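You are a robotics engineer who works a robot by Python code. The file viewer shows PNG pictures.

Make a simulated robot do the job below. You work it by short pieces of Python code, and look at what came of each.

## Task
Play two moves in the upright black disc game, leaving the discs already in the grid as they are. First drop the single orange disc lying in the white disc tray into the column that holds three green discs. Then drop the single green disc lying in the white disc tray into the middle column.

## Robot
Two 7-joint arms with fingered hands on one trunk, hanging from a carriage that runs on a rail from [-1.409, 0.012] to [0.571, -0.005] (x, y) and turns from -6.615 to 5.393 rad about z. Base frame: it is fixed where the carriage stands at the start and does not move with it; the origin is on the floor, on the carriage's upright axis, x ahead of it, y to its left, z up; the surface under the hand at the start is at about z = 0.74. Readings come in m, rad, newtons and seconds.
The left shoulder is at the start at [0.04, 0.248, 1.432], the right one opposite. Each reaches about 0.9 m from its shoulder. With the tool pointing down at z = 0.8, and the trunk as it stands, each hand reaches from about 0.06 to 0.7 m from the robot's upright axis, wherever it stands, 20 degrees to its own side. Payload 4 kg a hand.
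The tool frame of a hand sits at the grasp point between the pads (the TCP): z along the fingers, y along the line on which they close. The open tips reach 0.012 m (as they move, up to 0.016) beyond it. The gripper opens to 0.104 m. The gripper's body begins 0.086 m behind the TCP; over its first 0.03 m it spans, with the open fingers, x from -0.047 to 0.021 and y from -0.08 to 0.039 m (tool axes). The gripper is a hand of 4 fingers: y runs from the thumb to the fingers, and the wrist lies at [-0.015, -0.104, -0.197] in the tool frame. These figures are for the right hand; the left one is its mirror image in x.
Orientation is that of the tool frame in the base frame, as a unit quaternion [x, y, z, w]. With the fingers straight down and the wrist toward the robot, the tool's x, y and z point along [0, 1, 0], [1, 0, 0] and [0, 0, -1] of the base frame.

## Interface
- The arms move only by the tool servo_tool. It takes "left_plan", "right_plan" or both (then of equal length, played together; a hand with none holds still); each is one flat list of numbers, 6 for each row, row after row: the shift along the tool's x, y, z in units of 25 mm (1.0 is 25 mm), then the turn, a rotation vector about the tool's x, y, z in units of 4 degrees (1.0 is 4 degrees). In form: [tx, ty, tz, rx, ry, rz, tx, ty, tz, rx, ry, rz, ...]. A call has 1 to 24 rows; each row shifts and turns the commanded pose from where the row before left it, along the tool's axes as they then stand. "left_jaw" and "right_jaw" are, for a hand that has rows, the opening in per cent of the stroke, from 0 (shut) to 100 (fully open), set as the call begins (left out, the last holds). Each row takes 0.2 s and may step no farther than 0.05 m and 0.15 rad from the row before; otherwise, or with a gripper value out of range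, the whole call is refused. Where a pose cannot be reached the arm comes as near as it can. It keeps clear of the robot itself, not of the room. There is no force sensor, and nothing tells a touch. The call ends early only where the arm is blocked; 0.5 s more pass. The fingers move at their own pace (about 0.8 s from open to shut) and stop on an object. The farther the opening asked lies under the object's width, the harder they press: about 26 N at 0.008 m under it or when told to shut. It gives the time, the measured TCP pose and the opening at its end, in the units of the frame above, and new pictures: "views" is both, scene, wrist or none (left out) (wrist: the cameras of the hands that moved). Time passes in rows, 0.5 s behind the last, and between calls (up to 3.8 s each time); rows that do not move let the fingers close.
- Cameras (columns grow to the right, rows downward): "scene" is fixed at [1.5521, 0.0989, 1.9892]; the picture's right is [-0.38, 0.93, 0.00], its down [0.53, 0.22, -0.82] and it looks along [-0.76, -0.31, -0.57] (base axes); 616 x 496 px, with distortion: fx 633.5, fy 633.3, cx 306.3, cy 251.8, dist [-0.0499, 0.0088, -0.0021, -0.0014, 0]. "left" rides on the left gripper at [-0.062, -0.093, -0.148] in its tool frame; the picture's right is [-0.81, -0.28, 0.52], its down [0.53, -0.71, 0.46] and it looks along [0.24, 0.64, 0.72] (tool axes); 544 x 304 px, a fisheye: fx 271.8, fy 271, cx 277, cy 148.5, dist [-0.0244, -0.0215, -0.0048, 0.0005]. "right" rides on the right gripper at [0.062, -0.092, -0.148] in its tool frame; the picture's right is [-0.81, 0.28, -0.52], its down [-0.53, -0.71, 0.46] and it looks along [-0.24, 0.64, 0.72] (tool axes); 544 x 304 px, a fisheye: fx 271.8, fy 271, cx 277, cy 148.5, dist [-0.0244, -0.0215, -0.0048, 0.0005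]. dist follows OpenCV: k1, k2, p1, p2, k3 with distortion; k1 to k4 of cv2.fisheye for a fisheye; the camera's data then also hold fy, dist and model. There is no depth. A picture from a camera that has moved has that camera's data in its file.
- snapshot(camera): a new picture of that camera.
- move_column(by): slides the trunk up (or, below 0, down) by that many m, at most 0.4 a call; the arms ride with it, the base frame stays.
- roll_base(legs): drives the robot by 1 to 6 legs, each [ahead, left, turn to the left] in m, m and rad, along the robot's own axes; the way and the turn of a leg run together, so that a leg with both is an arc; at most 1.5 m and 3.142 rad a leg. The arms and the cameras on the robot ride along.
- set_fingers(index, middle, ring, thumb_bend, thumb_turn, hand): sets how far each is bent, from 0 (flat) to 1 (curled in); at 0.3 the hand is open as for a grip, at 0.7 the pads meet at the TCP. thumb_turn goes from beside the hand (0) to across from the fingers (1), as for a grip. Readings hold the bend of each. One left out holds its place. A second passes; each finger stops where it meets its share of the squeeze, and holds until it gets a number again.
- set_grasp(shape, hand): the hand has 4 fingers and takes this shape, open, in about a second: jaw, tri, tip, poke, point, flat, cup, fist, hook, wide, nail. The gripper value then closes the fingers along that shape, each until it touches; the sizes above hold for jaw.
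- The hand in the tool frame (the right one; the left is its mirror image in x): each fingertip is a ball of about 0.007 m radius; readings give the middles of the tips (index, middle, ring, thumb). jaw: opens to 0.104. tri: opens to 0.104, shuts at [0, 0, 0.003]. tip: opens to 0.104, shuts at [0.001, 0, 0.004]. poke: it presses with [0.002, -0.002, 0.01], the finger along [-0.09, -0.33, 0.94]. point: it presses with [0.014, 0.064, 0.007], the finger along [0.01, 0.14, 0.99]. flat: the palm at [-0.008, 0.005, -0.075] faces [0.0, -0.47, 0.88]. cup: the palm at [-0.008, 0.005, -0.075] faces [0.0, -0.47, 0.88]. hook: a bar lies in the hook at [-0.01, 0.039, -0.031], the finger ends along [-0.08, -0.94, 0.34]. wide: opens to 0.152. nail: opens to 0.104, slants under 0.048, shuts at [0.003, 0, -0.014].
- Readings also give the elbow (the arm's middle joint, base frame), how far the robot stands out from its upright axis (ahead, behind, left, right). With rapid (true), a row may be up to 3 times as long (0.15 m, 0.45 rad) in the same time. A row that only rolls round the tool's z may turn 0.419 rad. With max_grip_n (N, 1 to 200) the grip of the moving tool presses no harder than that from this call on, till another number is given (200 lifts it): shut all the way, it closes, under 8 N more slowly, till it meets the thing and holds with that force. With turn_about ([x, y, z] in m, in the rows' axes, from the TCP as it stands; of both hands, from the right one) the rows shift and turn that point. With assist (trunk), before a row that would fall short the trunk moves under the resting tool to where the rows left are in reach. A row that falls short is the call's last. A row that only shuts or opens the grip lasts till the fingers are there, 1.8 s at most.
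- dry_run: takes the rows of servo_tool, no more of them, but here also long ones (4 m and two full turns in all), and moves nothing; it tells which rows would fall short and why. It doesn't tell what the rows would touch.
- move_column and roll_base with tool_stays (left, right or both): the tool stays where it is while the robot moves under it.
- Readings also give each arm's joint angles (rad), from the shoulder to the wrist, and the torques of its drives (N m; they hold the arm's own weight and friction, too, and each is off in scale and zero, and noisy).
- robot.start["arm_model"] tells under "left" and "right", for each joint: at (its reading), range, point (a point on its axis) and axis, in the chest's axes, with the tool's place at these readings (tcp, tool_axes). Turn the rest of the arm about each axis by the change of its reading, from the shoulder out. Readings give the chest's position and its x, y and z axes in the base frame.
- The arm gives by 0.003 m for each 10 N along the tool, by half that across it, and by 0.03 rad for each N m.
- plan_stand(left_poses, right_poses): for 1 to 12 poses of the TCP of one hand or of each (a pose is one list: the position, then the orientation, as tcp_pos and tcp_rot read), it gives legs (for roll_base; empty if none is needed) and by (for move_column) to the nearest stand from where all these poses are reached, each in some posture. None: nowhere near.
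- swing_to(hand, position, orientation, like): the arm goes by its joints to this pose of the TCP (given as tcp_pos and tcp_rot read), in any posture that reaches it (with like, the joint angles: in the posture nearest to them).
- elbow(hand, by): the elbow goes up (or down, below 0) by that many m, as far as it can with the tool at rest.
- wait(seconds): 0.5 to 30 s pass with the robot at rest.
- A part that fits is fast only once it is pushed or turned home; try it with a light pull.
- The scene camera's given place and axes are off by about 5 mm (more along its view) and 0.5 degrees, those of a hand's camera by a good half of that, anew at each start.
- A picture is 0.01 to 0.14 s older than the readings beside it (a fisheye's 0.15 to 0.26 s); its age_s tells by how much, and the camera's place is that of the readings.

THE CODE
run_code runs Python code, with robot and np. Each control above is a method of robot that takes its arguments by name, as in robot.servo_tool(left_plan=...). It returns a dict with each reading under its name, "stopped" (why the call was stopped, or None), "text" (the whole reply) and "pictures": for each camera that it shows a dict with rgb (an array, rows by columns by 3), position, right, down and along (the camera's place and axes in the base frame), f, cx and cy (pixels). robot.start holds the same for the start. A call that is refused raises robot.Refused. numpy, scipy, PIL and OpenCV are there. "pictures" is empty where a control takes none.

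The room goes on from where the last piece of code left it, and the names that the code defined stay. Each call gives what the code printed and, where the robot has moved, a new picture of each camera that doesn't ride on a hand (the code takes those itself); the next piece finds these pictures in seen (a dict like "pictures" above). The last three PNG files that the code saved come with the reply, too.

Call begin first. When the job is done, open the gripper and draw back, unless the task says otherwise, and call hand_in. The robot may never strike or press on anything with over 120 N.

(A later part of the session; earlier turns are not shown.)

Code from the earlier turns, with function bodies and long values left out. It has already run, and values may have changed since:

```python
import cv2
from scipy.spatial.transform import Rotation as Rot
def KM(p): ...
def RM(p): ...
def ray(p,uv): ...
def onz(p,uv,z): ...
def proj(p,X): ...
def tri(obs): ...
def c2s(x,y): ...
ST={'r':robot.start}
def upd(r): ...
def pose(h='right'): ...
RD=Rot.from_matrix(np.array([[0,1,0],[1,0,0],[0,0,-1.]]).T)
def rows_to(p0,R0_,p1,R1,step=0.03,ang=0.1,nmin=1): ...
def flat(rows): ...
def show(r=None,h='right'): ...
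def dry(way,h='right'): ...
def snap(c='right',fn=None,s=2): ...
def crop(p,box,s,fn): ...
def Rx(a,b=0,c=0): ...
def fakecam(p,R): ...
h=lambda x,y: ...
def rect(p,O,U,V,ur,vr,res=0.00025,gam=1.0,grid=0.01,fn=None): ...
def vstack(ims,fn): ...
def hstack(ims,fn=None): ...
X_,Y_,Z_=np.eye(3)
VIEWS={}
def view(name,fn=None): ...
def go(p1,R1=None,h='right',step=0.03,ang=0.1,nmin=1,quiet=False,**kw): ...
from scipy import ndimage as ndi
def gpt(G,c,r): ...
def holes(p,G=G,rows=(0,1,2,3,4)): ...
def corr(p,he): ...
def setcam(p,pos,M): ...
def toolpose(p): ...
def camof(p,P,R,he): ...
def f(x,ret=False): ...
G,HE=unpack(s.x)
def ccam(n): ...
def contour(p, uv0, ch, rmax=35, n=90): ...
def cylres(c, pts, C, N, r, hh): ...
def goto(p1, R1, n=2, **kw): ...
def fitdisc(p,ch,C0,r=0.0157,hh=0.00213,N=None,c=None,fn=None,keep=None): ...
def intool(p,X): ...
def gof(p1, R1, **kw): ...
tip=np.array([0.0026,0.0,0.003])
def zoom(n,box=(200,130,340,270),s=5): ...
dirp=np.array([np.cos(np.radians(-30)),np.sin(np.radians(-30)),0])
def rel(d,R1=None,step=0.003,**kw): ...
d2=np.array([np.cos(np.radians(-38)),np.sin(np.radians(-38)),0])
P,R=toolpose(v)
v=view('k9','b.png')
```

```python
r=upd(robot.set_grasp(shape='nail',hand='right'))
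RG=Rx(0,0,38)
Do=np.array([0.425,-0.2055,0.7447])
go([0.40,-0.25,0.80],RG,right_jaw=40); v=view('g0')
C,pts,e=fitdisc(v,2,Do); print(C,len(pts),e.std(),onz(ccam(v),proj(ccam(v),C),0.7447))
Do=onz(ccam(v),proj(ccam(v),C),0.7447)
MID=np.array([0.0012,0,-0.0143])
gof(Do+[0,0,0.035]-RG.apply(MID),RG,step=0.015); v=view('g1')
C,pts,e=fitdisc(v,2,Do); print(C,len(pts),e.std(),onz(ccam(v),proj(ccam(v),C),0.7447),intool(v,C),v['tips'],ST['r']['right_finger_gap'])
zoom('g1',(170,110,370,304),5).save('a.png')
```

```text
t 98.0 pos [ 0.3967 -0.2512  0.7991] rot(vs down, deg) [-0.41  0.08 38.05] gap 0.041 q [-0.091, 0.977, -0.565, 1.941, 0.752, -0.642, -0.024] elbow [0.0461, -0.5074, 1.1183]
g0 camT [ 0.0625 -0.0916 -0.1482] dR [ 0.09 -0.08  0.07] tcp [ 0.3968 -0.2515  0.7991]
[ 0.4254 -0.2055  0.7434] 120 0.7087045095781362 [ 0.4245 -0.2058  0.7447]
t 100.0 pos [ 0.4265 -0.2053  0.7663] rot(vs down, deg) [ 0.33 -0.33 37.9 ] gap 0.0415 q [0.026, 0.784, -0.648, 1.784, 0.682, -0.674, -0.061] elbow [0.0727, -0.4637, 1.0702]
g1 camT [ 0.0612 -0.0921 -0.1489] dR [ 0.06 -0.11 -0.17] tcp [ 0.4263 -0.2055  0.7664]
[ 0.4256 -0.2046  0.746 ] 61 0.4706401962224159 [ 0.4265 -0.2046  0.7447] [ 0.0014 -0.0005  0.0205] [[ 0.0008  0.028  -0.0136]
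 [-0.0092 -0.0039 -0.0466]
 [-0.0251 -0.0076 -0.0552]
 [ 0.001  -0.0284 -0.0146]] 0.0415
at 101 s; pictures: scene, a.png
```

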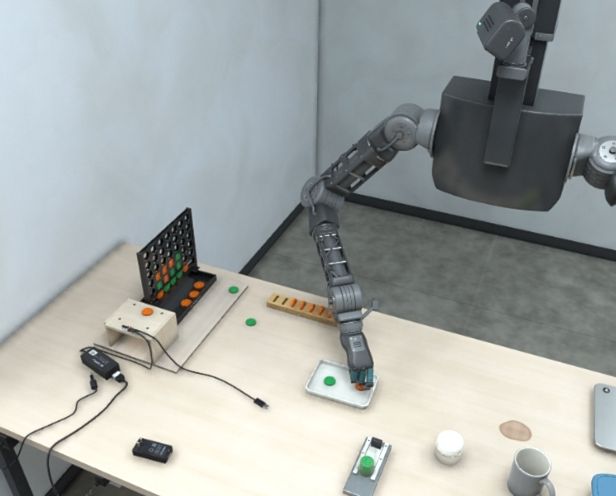

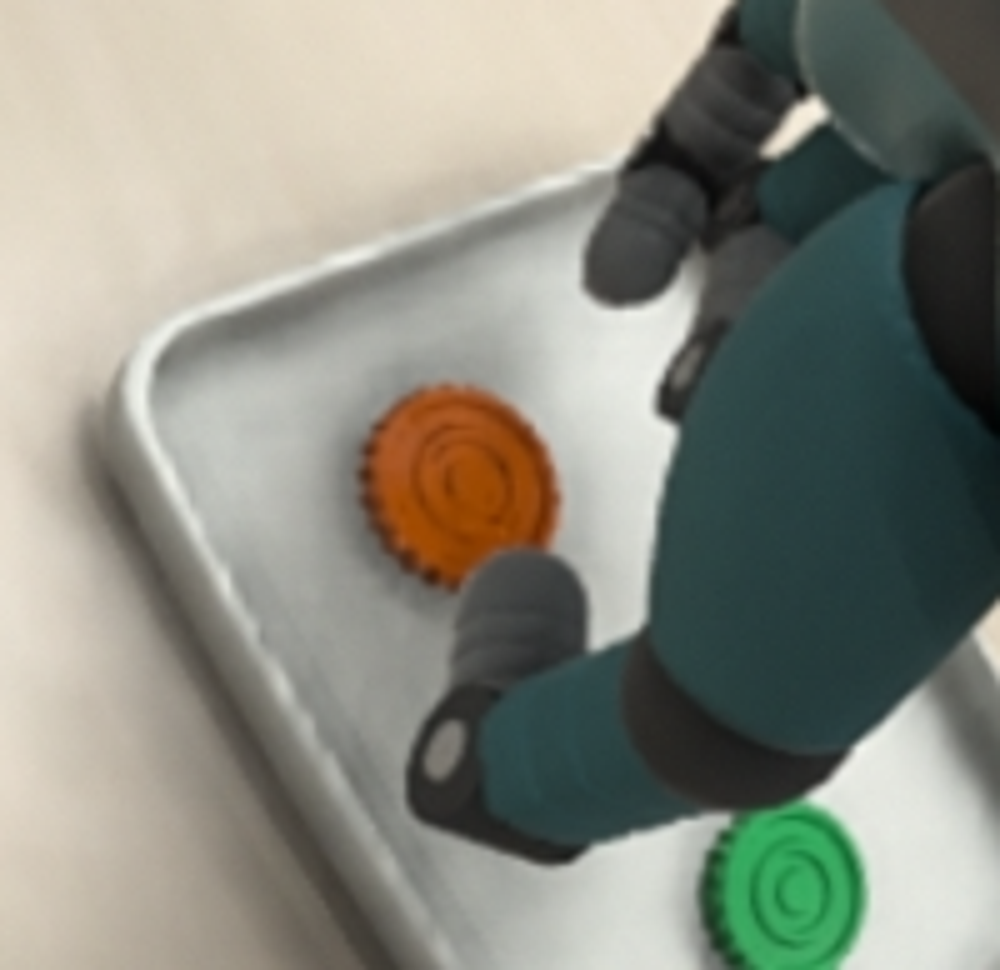

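```python
def tdown(dz,step=0.005,dx=0,dy=0,**kw):
    n=max(1,int(np.ceil(np.linalg.norm([dx,dy,dz])/step)))
    return upd(robot.servo_tool(right_plan=[dx/n/0.025,dy/n/0.025,dz/n/0.025,0,0,0]*n,**kw))
def shift(a,b,box):
    A=cv2.cvtColor(a['rgb'],cv2.COLOR_RGB2GRAY).astype(np.float32)[box[1]:box[3],box[0]:box[2]]
    B=cv2.cvtColor(b['rgb'],cv2.COLOR_RGB2GRAY).astype(np.float32)[box[1]:box[3],box[0]:box[2]]
    W=np.eye(2,3,dtype=np.float32)
    try: cc,W=cv2.findTransformECC(A,B,W,cv2.MOTION_TRANSLATION,(3,100,1e-5),None,3)
    except Exception: return None
    return W[:,2].round(2),round(cc,3)
def rep(n,ref,ch=2,D=None):
    v=VIEWS[n]; P,R=toolpose(v); C,pts,e=fitdisc(v,ch,Do if D is None else D)
    print('  tipz %.4f'%(P+R.apply(MID))[2],'disc in tool',intool(v,C)*1000,len(pts),'idx',shift(VIEWS[ref],v,(284,150,300,174)),'thumb',shift(VIEWS[ref],v,(248,245,268,280)),v['tips'][0]*1000,v['tips'][3]*1000,ST['r']['right_joint torques'])
tdown(0.022); view('g2'); rep('g2','g1')
tdown(0.005); view('g3'); rep('g3','g2')
tdown(0.002); view('g4'); rep('g4','g2')
hstack([zoom(n,(220,140,340,290),4) for n in('g2','g3','g4')],'a.png')
```

```text
g2 camT [ 0.0611 -0.0909 -0.1484] dR [ 0.03 -0.14 -0.14] tcp [ 0.4256 -0.2066  0.7444]
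  tipz 0.7586 disc in tool [-19.879   27.4649  41.3766] 12 idx (array([-0.29,  0.23], dtype=float32), 0.678) thumb (array([-0.04,  1.04], dtype=float32), 0.954) [  0.8  28.  -13.6] [  0.7 -28.1 -15. ] [6.95, 8.72, 3.47, 6.85, -0.01, 0.54, -0.13]
g3 camT [ 0.0634 -0.0926 -0.1484] dR [ 0.09  0.06 -0.18] tcp [ 0.4271 -0.2067  0.7394]
  tipz 0.7536 disc in tool [ 4.7469 -4.1655 -4.5084] 28 idx (array([ 0.04, -0.21], dtype=float32), 0.903) thumb (array([ 0.04, -1.09], dtype=float32), 0.85) [  0.8  28.  -13.6] [  0.7 -28.4 -15. ] [7.51, 9.7, 3.68, 7.71, 0.04, 0.66, -0.16]
g4 camT [ 0.0602 -0.0943 -0.1473] dR [-0.05 -0.02 -0.13] tcp [ 0.4275 -0.2045  0.7377]
  tipz 0.7513 disc in tool [ 4.9168 -4.801  -7.1596] 23 idx (array([-0.04,  0.02], dtype=float32), 0.855) thumb (array([ 0.52, -1.68], dtype=float32), 0.788) [  0.4  28.1 -14.4] [  0.7 -28.4 -15. ] [6.87, 9.78, 3.84, 6.84, -0.03, 0.37, -0.16]
at 105 s; pictures: scene, a.png
```

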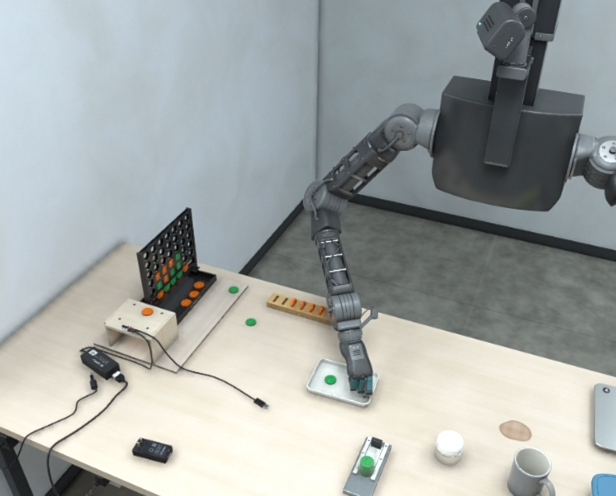

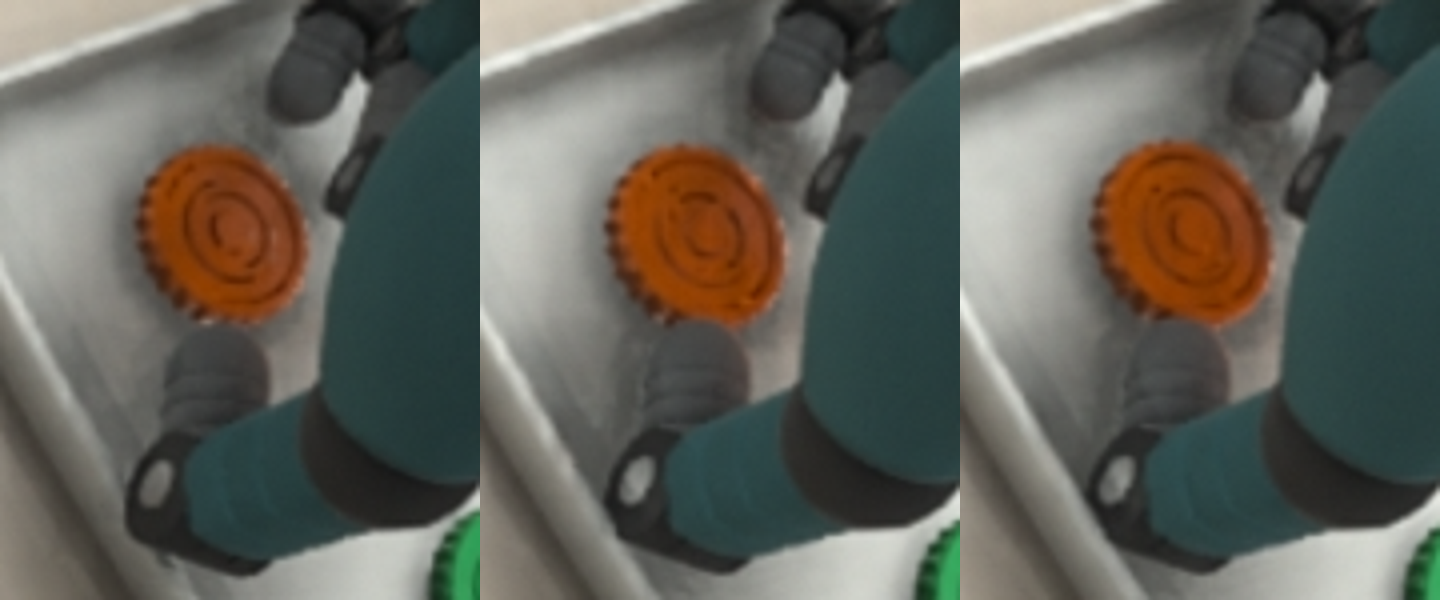

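```python
tdown(-0.035,step=0.008)
r=upd(robot.set_grasp(shape='tip',hand='right'))
r=upd(robot.servo_tool(right_plan=[0]*30,right_jaw=40)); v=view('h0')
C,pts,e=fitdisc(v,2,Do); print(C,len(pts),e.std(),onz(ccam(v),proj(ccam(v),C),0.7447),intool(v,C),v['tips'],ST['r']['right_finger_gap'])
zoom('h0',(170,110,370,304),5).save('a.png')
rect(ccam('h0'),[0,0,0.757],X_,Y_,(0.34,0.52),(-0.36,-0.13),res=0.0003,fn='b.png')
```

```text
h0 camT [ 0.0626 -0.0914 -0.149 ] dR [-0.1  -0.09 -0.13] tcp [ 0.4259 -0.2071  0.7713]
[ 0.4203 -0.2055  0.7432] 74 0.4874125031064017 [ 0.4194 -0.2056  0.7447] [ 0.0043 -0.0043  0.0284] [[ 0.0002  0.0286  0.0036]
 [-0.0092 -0.0039 -0.0466]
 [-0.0251 -0.0076 -0.0552]
 [ 0.0005 -0.0291  0.003 ]] 0.0416
at 111 s; pictures: scene, a.png, b.png
```

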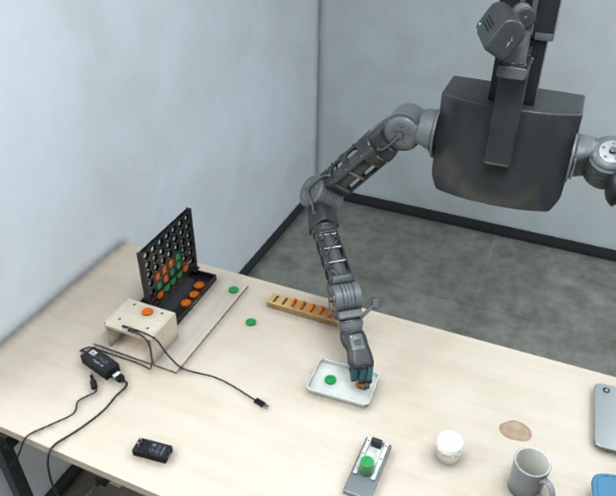

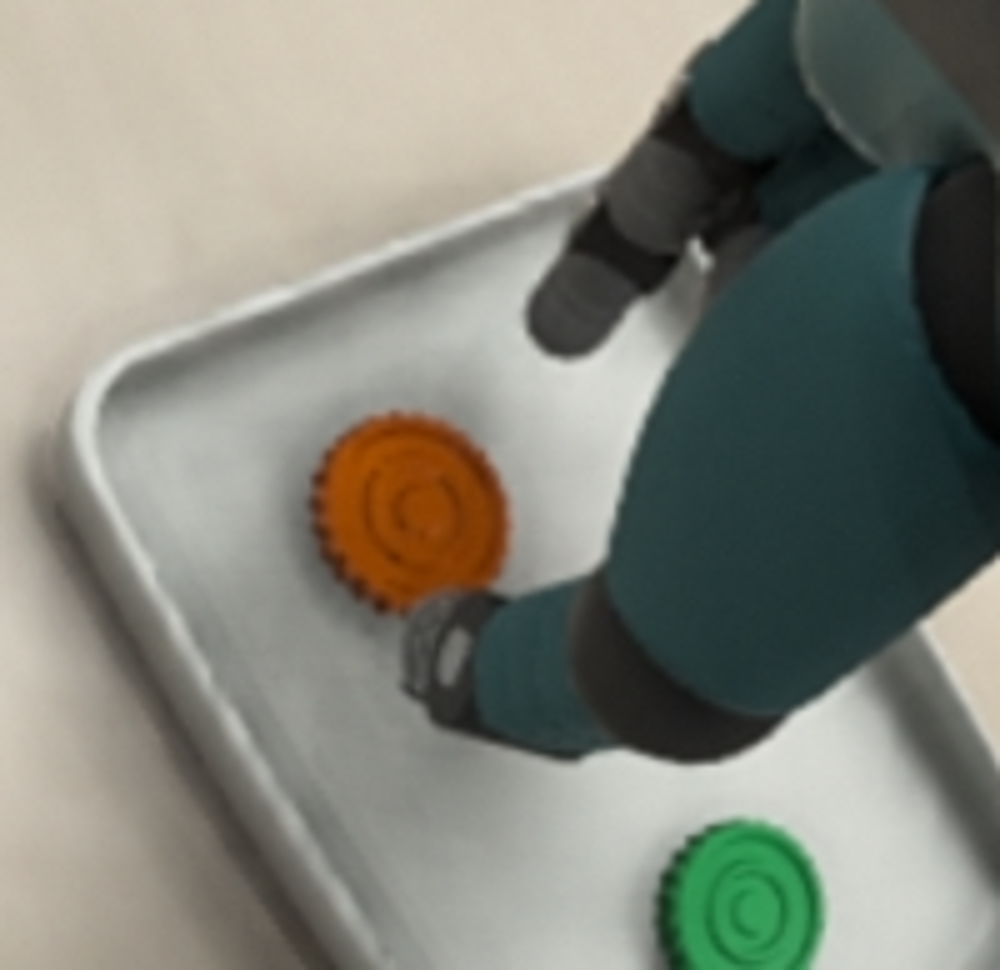

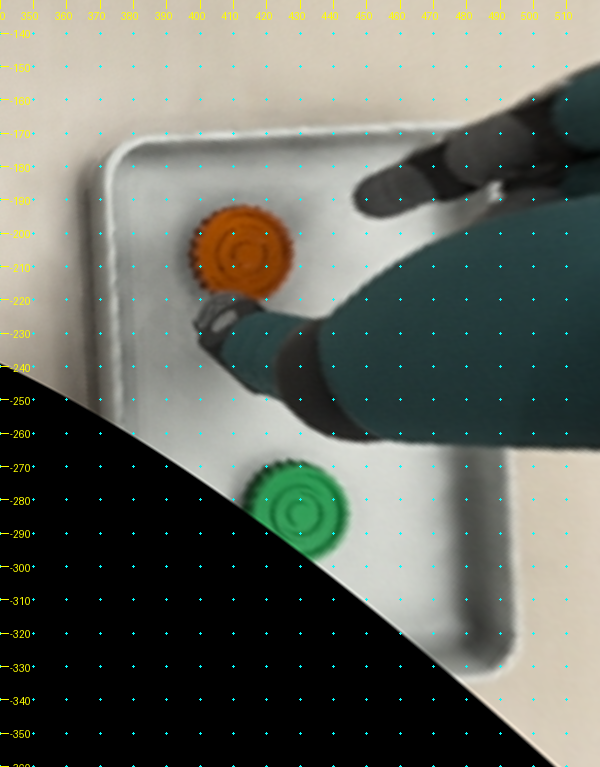

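```python
def contour(p,uv0,ch,rmax=35,n=90,himin=85):
    img=p['rgb'].astype(np.float32); sat=img.max(2)-img.min(2); g=img[...,ch]
    col=(img[...,0]-np.maximum(img[...,1],img[...,2])) if ch==2 else (img[...,1]-np.maximum(img[...,0],img[...,2]*1.15))
    pts=[]; rs=np.arange(0,rmax,0.1)
    for a in np.arange(n)*2*np.pi/n:
        xs=uv0[0]+rs*np.cos(a); ys=uv0[1]+rs*np.sin(a)
        v=ndi.map_coordinates(g,[ys,xs],order=1); s_=ndi.map_coordinates(col,[ys,xs],order=1)
        k=np.where(s_>(24 if ch==2 else 12))[0]
        if len(k)==0: continue
        gaps=np.where(np.diff(k)>40)[0]; k=k[gaps[0]] if len(gaps) else k[-1]
        if k+45>=len(rs) or k<30: continue
        hi=np.median(v[k+25:k+45]); j0=k-30+np.argmin(v[k-30:k+15]); lo=v[j0]
        if hi<himin or hi-lo<45: continue
        j=j0+np.argmax(v[j0:]>(hi+lo)/2)
        pts.append((xs[j],ys[j]))
    return np.array(pts)
MID=np.array([0.0003,0,0.0033]); RG=Rx(0,0,32); Do=np.array([0.4198,-0.2055,0.7445])
def rep(n,ref,ch=2,D=None):
    v=VIEWS[n]; P,R=toolpose(v); C,pts,e=fitdisc(v,ch,Do if D is None else D)
    Cz=onz(ccam(v),proj(ccam(v),C),0.7445)
    print('  tipz %.4f'%(P+R.apply(MID))[2],'disc in tool',intool(v,C)*1000,intool(v,Cz)*1000,len(pts),'idx',shift(VIEWS[ref],v,(272,160,292,185)),'thumb',shift(VIEWS[ref],v,(247,232,268,260)),v['tips'][0]*1000,v['tips'][3]*1000,ST['r']['right_joint torques'])
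gof([*Do[:2],0.762]-RG.apply(MID),RG,step=0.005); view('h1'); rep('h1','h0')
tdown(0.008,step=0.004); view('h2'); rep('h2','h1')
hstack([zoom(n,(220,140,340,290),5) for n in('h1','h2')],'a.png')
```

```text
t 111.5 pos [ 0.4178 -0.2037  0.7655] rot(vs down, deg) [-0.16  0.16 32.1 ] gap 0.0417 q [-0.045, 0.742, -0.59, 1.826, 0.525, -0.714, 0.089] elbow [0.0541, -0.456, 1.0634]
h1 camT [ 0.0602 -0.0918 -0.1477] dR [-0.17  0.01 -0.01] tcp [ 0.4182 -0.2041  0.7657]
  tipz 0.7620 disc in tool [-1.1771  0.1602 22.205 ] [-0.6343 -0.6147 20.7901] 96 idx (array([-0.05,  0.18], dtype=float32), 0.972) thumb (array([0.02, 0.13], dtype=float32), 0.966) [ 0.2 28.6  3.6] [  0.5 -29.1   3. ] [7.22, 9.6, 3.83, 8.04, -0.01, 0.66, -0.15]
h2 camT [ 0.0613 -0.0928 -0.149 ] dR [-0.17  0.03 -0.06] tcp [ 0.4194 -0.2042  0.7573]
  tipz 0.7542 disc in tool [-1.1606  0.3755 14.766 ] [-0.4659 -0.6188 13.0343] 81 idx (array([0.14, 0.01], dtype=float32), 0.867) thumb (array([ 0.01, -0.13], dtype=float32), 0.972) [ 0.2 28.6  3.6] [  0.5 -29.1   3. ] [6.74, 8.87, 3.59, 8.15, -0.07, 0.68, -0.13]
at 113 s; pictures: scene, a.png
```

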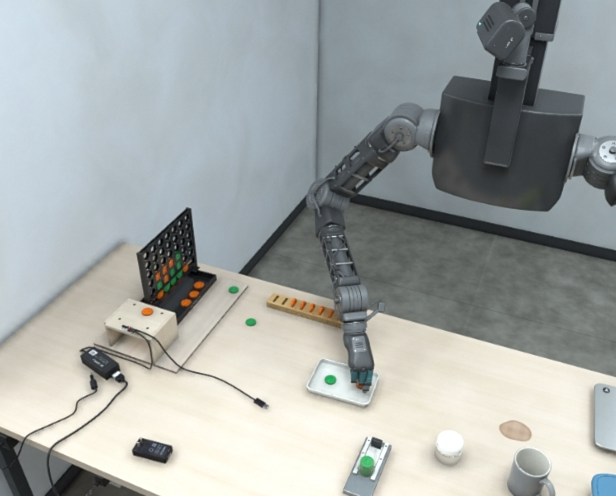

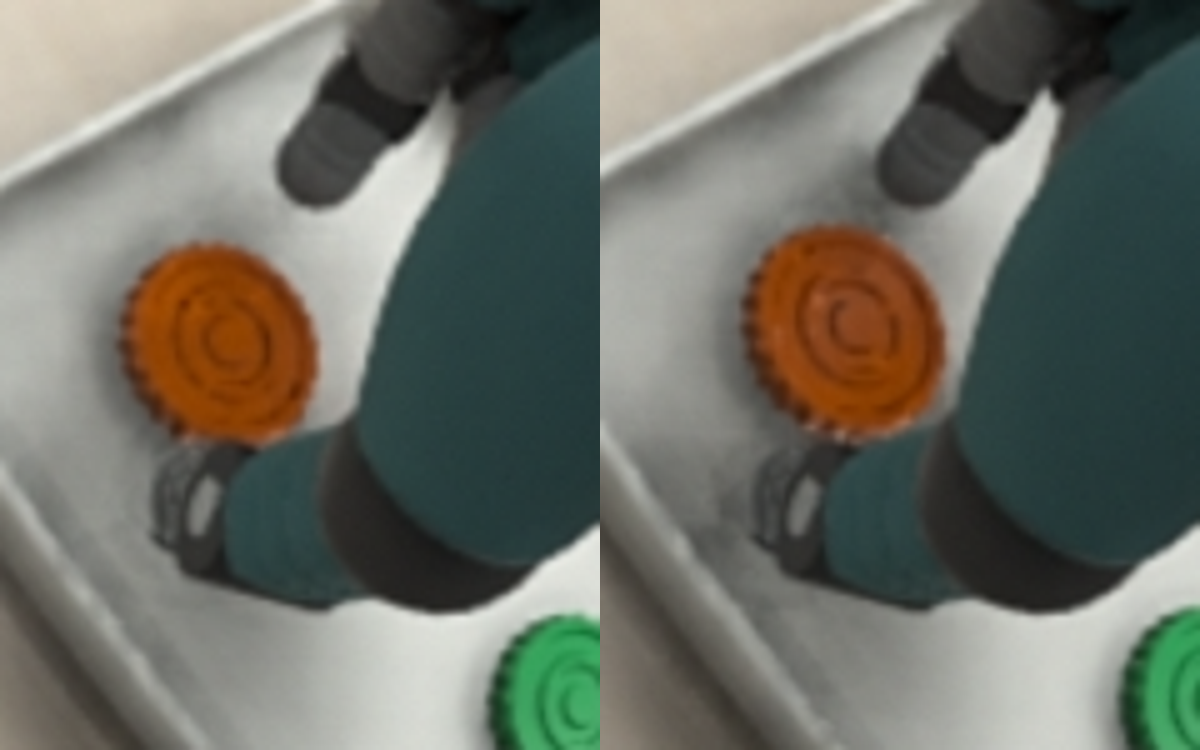

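```python
tdown(0.003,dx=-0.001); view('h3'); rep('h3','h2')
tdown(0.0015); view('h4'); rep('h4','h2')
tdown(0.0015); view('h5'); rep('h5','h2')
hstack([zoom(n,(220,140,340,290),4) for n in('h3','h4','h5')],'a.png')
```

```text
h3 camT [ 0.0619 -0.0929 -0.1462] dR [-0.05  0.14  0.01] tcp [ 0.4217 -0.2046  0.7569]
  tipz 0.7524 disc in tool [-0.1337  0.4431 13.3456] [ 0.74   -0.8284 11.152 ] 92 idx (array([-0.08,  0.29], dtype=float32), 0.984) thumb (array([-0.02, -0.  ], dtype=float32), 0.994) [-0.4 27.1  4.3] [  0.5 -29.1   3. ] [6.16, 10.04, 3.48, 6.84, -0.13, 0.29, -0.2]
h4 camT [ 0.0625 -0.0922 -0.1476] dR [0.13 0.03 0.  ] tcp [ 0.4215 -0.2056  0.7557]
  tipz 0.7518 disc in tool [ 0.4179 -0.7607 12.6371] [ 1.2263 -1.9321 10.5988] 91 idx (array([0.04, 1.17], dtype=float32), 0.977) thumb (array([-0.49,  0.53], dtype=float32), 0.988) [-0.4 27.1  4.3] [  0.5 -29.1   3. ] [5.38, 9.56, 3.08, 4.8, -0.23, -0.06, -0.23]
h5 camT [ 0.0623 -0.0914 -0.1481] dR [ 0.02 -0.13 -0.07] tcp [ 0.422  -0.2058  0.7561]
  tipz 0.7526 disc in tool [ 0.6278 -1.8373 12.5403] [ 1.1048 -2.5226 11.3343] 90 idx (array([ 0.79, -1.03], dtype=float32), 0.996) thumb (array([ 0.46, -0.46], dtype=float32), 0.957) [ 0.  28.5  3.3] [  0.3 -28.    2.9] [4.77, 9.87, 2.37, 3.55, -0.14, -0.29, -0.17]
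at 117 s; pictures: scene, a.png
```

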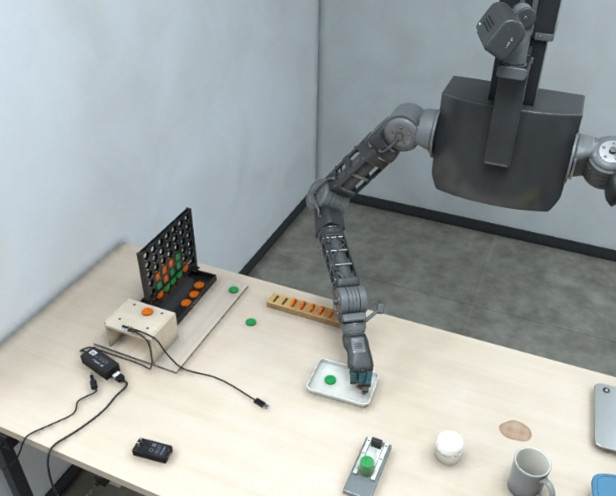

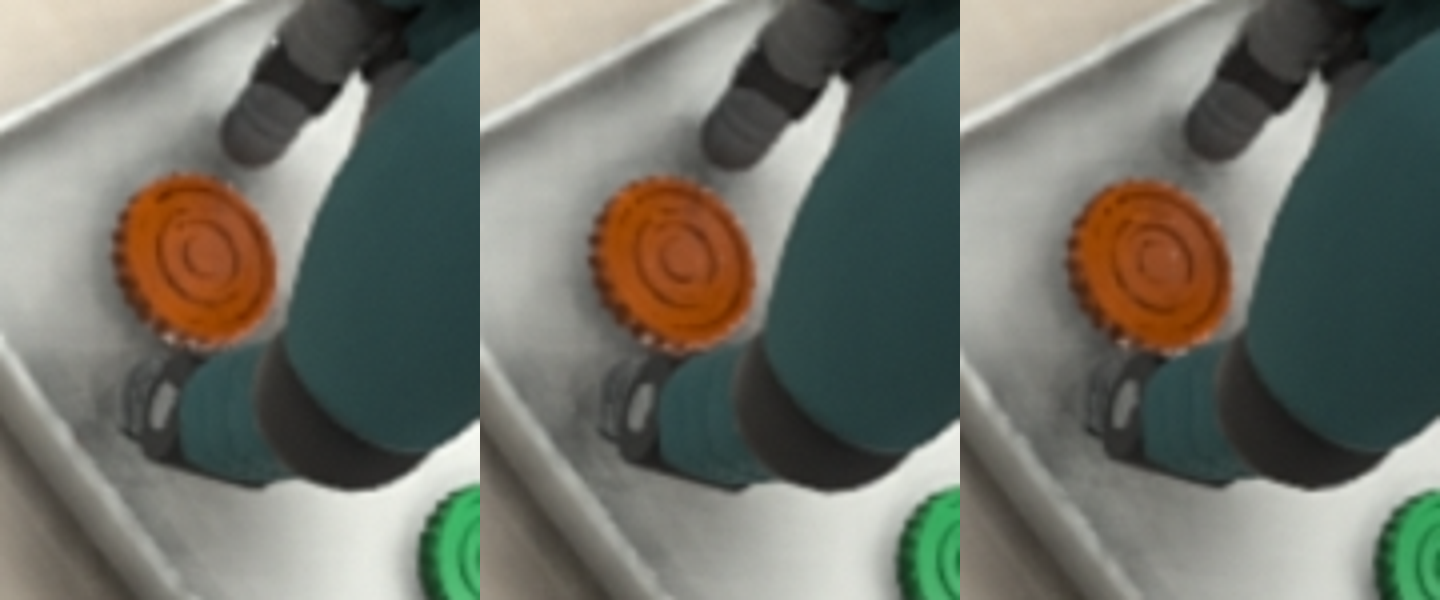

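```python
tdown(-0.002); view('h6'); rep('h6','h2')
r=upd(robot.servo_tool(right_plan=[0]*36,right_jaw=0,max_grip_n=5)); print(r['right_finger_gap']); view('h7'); rep('h7','h2'); print(ST['r']['right_finger_gap'])
hstack([zoom(n,(220,140,340,290),5) for n in('h6','h7')],'a.png')
```

```text
h6 camT [ 0.0634 -0.0923 -0.1474] dR [ 0.05  0.   -0.02] tcp [ 0.4232 -0.2074  0.756 ]
  tipz 0.7520 disc in tool [ 1.4635  1.5559 12.9384] [ 2.278   0.3257 10.8464] 83 idx (array([-0.33,  1.11], dtype=float32), 0.948) thumb (array([ 1. , -3.8], dtype=float32), 0.976) [ 0.8 25.7  3.6] [ -0.3 -26.1   3.2] [5.5, 8.52, 2.94, 5.72, -0.06, 0.01, -0.16]
0.0322
h7 camT [ 0.0637 -0.0923 -0.1474] dR [ 0.05 -0.1  -0.02] tcp [ 0.4227 -0.2077  0.7556]
  tipz 0.7517 disc in tool [ 1.899  -0.1618 11.9083] [ 2.4545 -0.9914 10.4807] 74 idx (array([0.99, 1.45], dtype=float32), 0.84) thumb (array([ 2.75, -9.52], dtype=float32), 0.96) [ 0.6 21.   3. ] [ -0.1 -21.5   1.8] [5.51, 8.81, 3.1, 6.22, -0.09, 0.32, -0.18]
0.0322
at 120 s; pictures: scene, a.png
```

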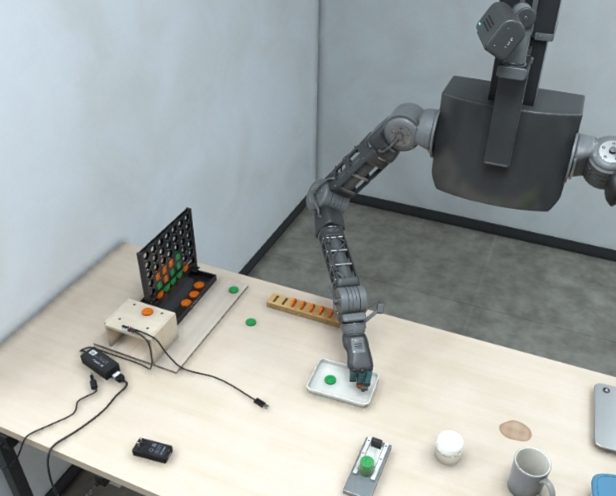

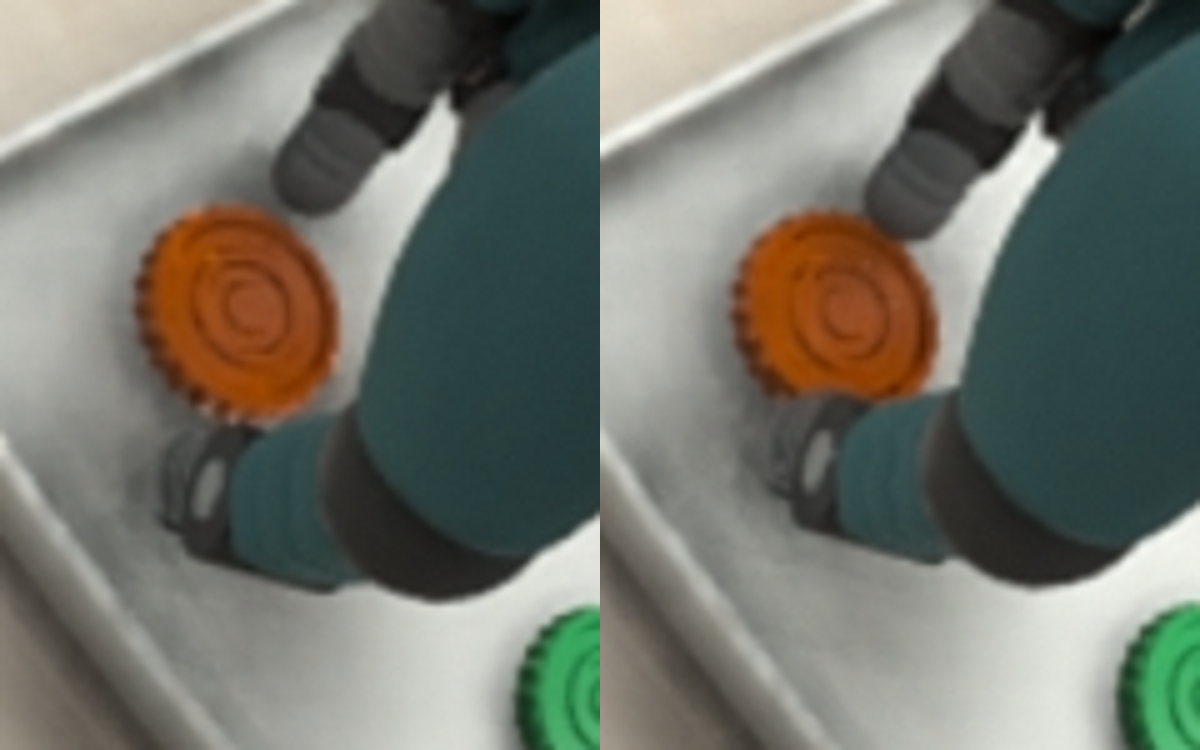

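```python
tdown(-0.006,step=0.002); view('h8'); print(ST['r']['right_finger_gap'],VIEWS['h8']['tips'])
tdown(-0.016,step=0.004); view('h9'); print(ST['r']['right_finger_gap'],VIEWS['h9']['tips'])
hstack([zoom(n,(220,140,340,290),5) for n in('h8','h9')],'a.png')
```

```text
h8 camT [ 0.0629 -0.092  -0.1483] dR [ 0.1  -0.14 -0.01] tcp [ 0.4208 -0.2065  0.7599]
0.0216 [[-0.0007  0.0179  0.0038]
 [-0.0085 -0.003  -0.0538]
 [-0.025  -0.0056 -0.0628]
 [ 0.0007 -0.0167  0.0019]]
h9 camT [ 0.0628 -0.0924 -0.1492] dR [ 0.14 -0.16 -0.14] tcp [ 0.4203 -0.2066  0.7757]
0.0 [[ 0.0012  0.0047  0.0043]
 [-0.0087 -0.0038 -0.0497]
 [-0.0246 -0.0067 -0.0594]
 [-0.0001 -0.0052  0.003 ]]
at 124 s; pictures: scene, a.png
```

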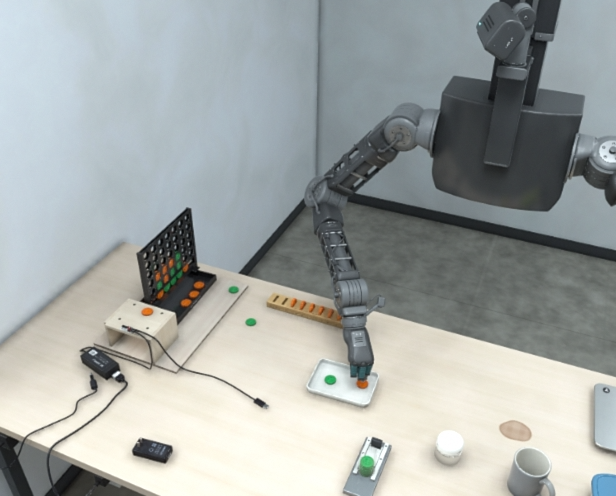

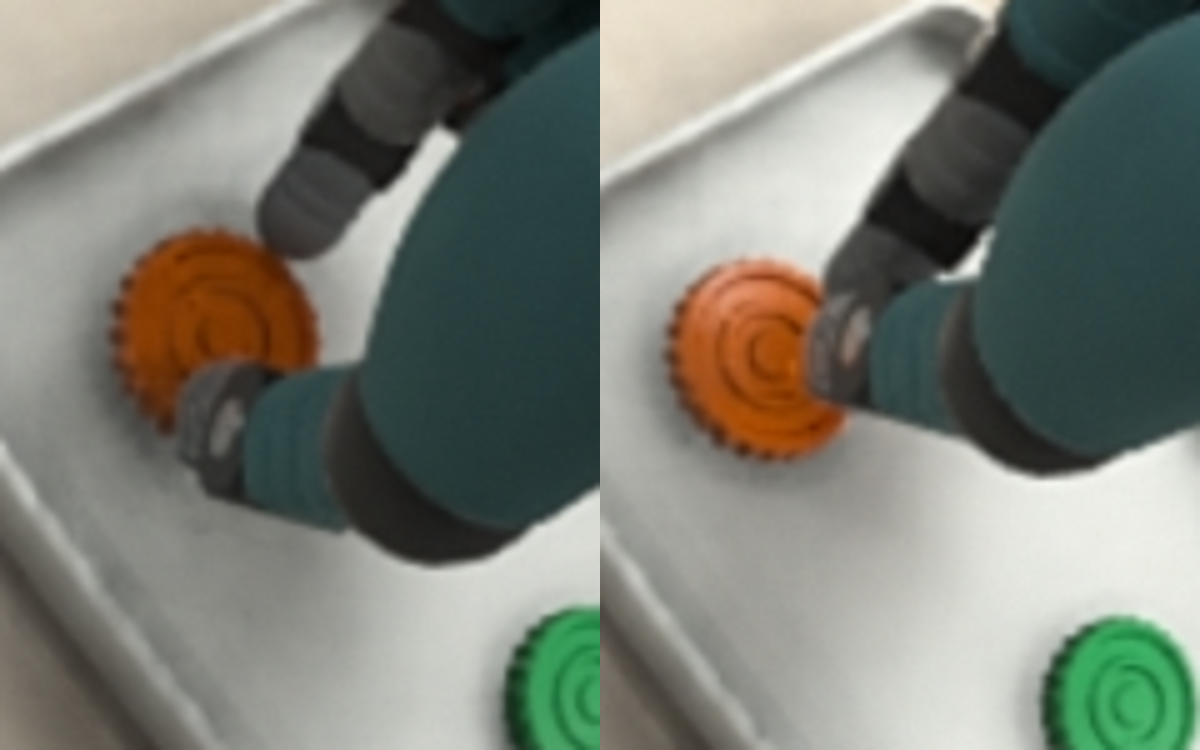

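```python
v=VIEWS['g1']; ct=camof(v,np.zeros(3),Rot.identity(),HE)
def onx(uv,x): 
    d=ray(ct,uv); o=ct['position']; return (o+d*(x-o[0])/d[0])*1000
z5=lambda x,y:(170+(x+.5)/5-.5,110+(y+.5)/5-.5)
print('idx tip',onx(z5(632,255),0.001),'dip',onx(z5(680,165),0.003),'thumb tip',onx(z5(527,612),0.001),'thumb joint cap',onx(z5(445,750),0.009),onx(z5(445,750),0.011))
print(proj(ct,v['tips'][0]),z5(632,255),proj(ct,v['tips'][3]),z5(527,612))
tdown(-0.03,step=0.01)
go([0.44,-0.31,0.81],RD); v=view('j0')
rect(ccam('j0'),[0,0,0.757],X_,Y_,(0.34,0.52),(-0.36,-0.13),res=0.0003,fn='a.png')
for ch,D in((2,Do),(0,np.array([0.434,-0.2855,0.7445]))):
    C,pts,e=fitdisc(v,ch,D); print(C,len(pts),e.std(),onz(ccam(v),proj(ccam(v),C),0.7445))
```

```text
idx tip [  1.      28.6624 -10.9099] dip [  3.      38.3032 -21.6016] thumb tip [  1.     -29.4799 -13.8181] thumb joint cap [  9.     -52.3327 -22.6413] [ 11.     -53.8035 -27.1865]
[298.1906 159.8441] (296.0, 160.6) [276.2133 230.1411] (275.0, 232.0)
t 126.6 pos [ 0.439  -0.3103  0.8113] rot(vs down, deg) [-0.16 -0.16  0.16] gap 0.0 q [-0.232, 0.717, -0.257, 1.946, 0.269, -0.909, 0.559] elbow [0.0105, -0.46, 1.0641]
j0 camT [ 0.0626 -0.0938 -0.1493] dR [ 0.   -0.13  0.04] tcp [ 0.4399 -0.311   0.8099]
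[ 0.4169 -0.2038  0.7373] 120 1.9689627397751668 [ 0.4146 -0.2052  0.7445]
[ 0.4365 -0.2881  0.7423] 120 0.671038224650387 [ 0.4356 -0.2877  0.7445]
at 127 s; pictures: scene, a.png
```

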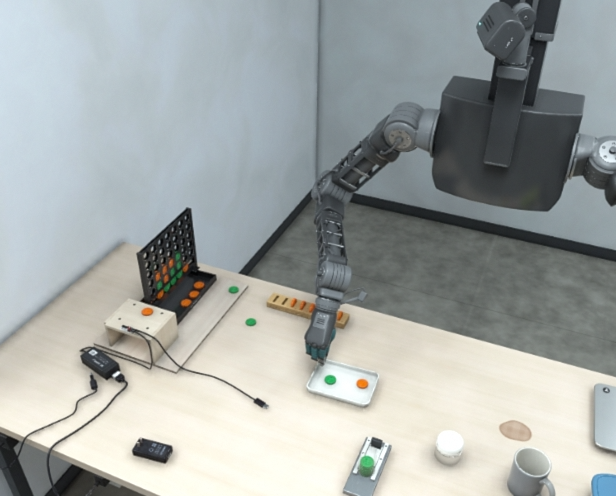

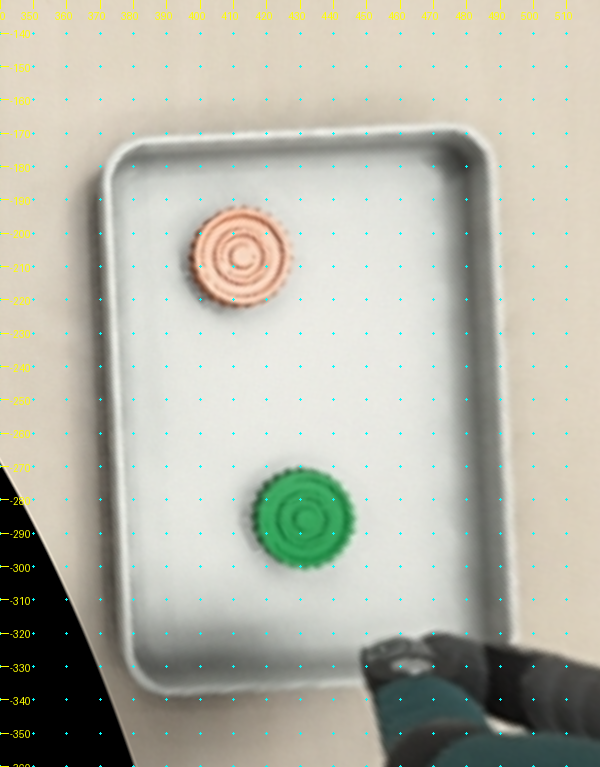

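```python
r=upd(robot.set_grasp(shape='poke',hand='right'))
RP=Rx(0,0,-42); dirp=np.array([np.cos(np.radians(-42)),np.sin(np.radians(-42)),0]); Do=np.array([0.4155,-0.2055,0.7445])
start=Do-dirp*0.027; start[2]=0.7547
go(start+[0,0,0.035]-RP.apply(tip),RP,step=0.02); v=view('l0')
C,pts,e=fitdisc(v,2,Do); print(C,len(pts),onz(ccam(v),proj(ccam(v),C),0.7445))
gof(start+[0,0,0.008]-RP.apply(tip),RP,step=0.008); v=view('l1'); P,R=toolpose(v); print('tip',P+R.apply(tip),v['tips'][0],ST['r']['right_joint torques'])
gof(start-RP.apply(tip),RP,step=0.004); v=view('l2'); P,R=toolpose(v); print('tip',P+R.apply(tip),v['tips'][0],ST['r']['right_joint torques'])
tdown(0,dy=0.012,step=0.003); v=view('l3'); P,R=toolpose(v); print('tip',P+R.apply(tip),v['tips'][0],ST['r']['right_joint torques'])
hstack([zoom(n,s=4) for n in('l1','l2','l3')],'a.png')
```

```text
t 130.9 pos [ 0.3953 -0.19    0.793 ] rot(vs down, deg) [ -0.17  -0.17 -41.84] gap 0.0 q [-0.216, 0.208, -0.473, 1.93, -0.536, -1.435, 1.265] elbow [-0.0034, -0.3033, 0.9967]
l0 camT [ 0.0615 -0.0931 -0.1477] dR [-0.15  0.04 -0.  ] tcp [ 0.3949 -0.1903  0.7929]
[ 0.4172 -0.205   0.7422] 94 [ 0.4167 -0.2035  0.7445]
t 132.7 pos [ 0.3931 -0.1898  0.7648] rot(vs down, deg) [ -0.17  -0.17 -42.35] gap 0.0 q [-0.218, 0.197, -0.475, 1.85, -0.552, -1.374, 1.309] elbow [-0.0019, -0.2963, 0.9955]
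l1 camT [ 0.063  -0.0912 -0.1491] dR [ 0.09 -0.06 -0.21] tcp [ 0.3926 -0.1898  0.7646]
tip [ 0.3953 -0.188   0.7618] [0.0023 0.0009 0.0022] [4.94, -0.15, 0.87, 9.84, -0.42, 0.12, -0.11]
t 134.1 pos [ 0.3931 -0.1897  0.7584] rot(vs down, deg) [  0.     0.17 -42.1 ] gap 0.0 q [-0.216, 0.195, -0.475, 1.829, -0.548, -1.354, 1.314] elbow [-0.0028, -0.2975, 0.9973]
l2 camT [ 0.0627 -0.0935 -0.1486] dR [-0.08 -0.07 -0.14] tcp [ 0.3934 -0.1894  0.7584]
tip [ 0.3952 -0.187   0.7554] [0.0023 0.0009 0.0022] [5.15, -1.07, 0.5, 9.47, -0.44, 0.19, -0.14]
l3 camT [ 0.0617 -0.0937 -0.1494] dR [-0.03 -0.05 -0.15] tcp [ 0.4016 -0.1964  0.7581]
tip [ 0.4029 -0.1942  0.7555] [0.0023 0.0009 0.0022] [5.53, 0.45, 0.88, 9.61, -0.45, 0.12, -0.15]
at 136 s; pictures: scene, a.png
```

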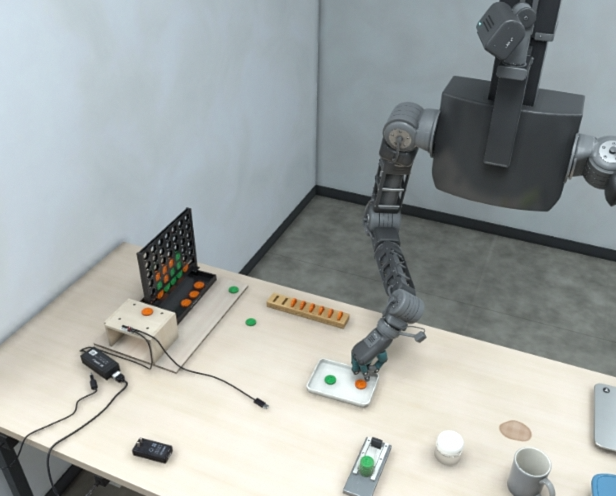

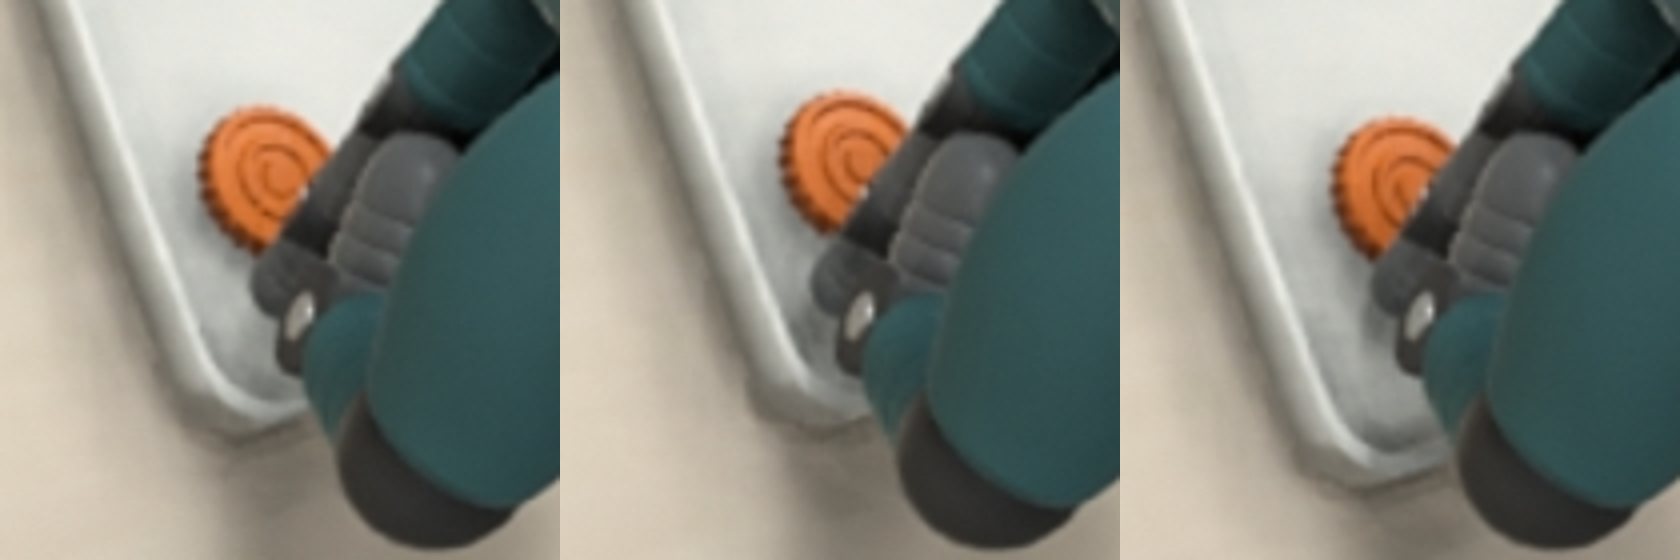

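```python
tdown(0,dy=0.010,step=0.003); v=view('l4'); P,R=toolpose(v); print('tip',P+R.apply(tip),v['tips'][0],ST['r']['right_joint torques'])
tdown(0,dy=0.009,step=0.003); v=view('l5'); P,R=toolpose(v); print('tip',P+R.apply(tip),v['tips'][0],ST['r']['right_joint torques'])
tdown(0,dy=-0.004); tdown(-0.04,step=0.01)
r=upd(robot.set_grasp(shape='nail',hand='right'))
RG=Rx(0,0,35)
go([0.41,-0.26,0.80],RG,right_jaw=40); v=view('l6')
hstack([zoom(n,s=4) for n in('l4','l5')],'a.png')
rect(ccam('l6'),[0,0,0.757],X_,Y_,(0.34,0.52),(-0.36,-0.13),res=0.0003,fn='b.png')
C,pts,e=fitdisc(v,2,np.array([0.431,-0.22,0.7445])); print(C,len(pts),e.std(),onz(ccam(v),proj(ccam(v),C),0.7445))
```

```text
l4 camT [ 0.0607 -0.0919 -0.1487] dR [-0.06 -0.08 -0.06] tcp [ 0.4084 -0.2013  0.7583]
tip [ 0.4101 -0.2002  0.7554] [0.0023 0.0009 0.0022] [5.71, -0.24, 0.79, 9.72, -0.46, 0.17, -0.13]
l5 camT [ 0.0609 -0.0925 -0.1477] dR [-0.02 -0.04 -0.12] tcp [ 0.4159 -0.2089  0.7604]
tip [ 0.4174 -0.2074  0.7569] [0.0023 0.0009 0.0022] [5.51, 0.39, 0.76, 9.49, -0.45, 0.19, -0.15]
t 145.7 pos [ 0.4111 -0.2595  0.7984] rot(vs down, deg) [ 0.25 -0.08 35.23] gap 0.0418 q [0.016, 1.035, -0.684, 1.904, 0.742, -0.583, 0.098] elbow [0.0662, -0.5178, 1.134]
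l6 camT [ 0.0637 -0.0934 -0.1474] dR [-0.01 -0.01  0.02] tcp [ 0.4113 -0.2598  0.7985]
[ 0.4349 -0.2213  0.7428] 120 0.9321637779101939 [ 0.4337 -0.2216  0.7445]
at 146 s; pictures: scene, a.png, b.png
```

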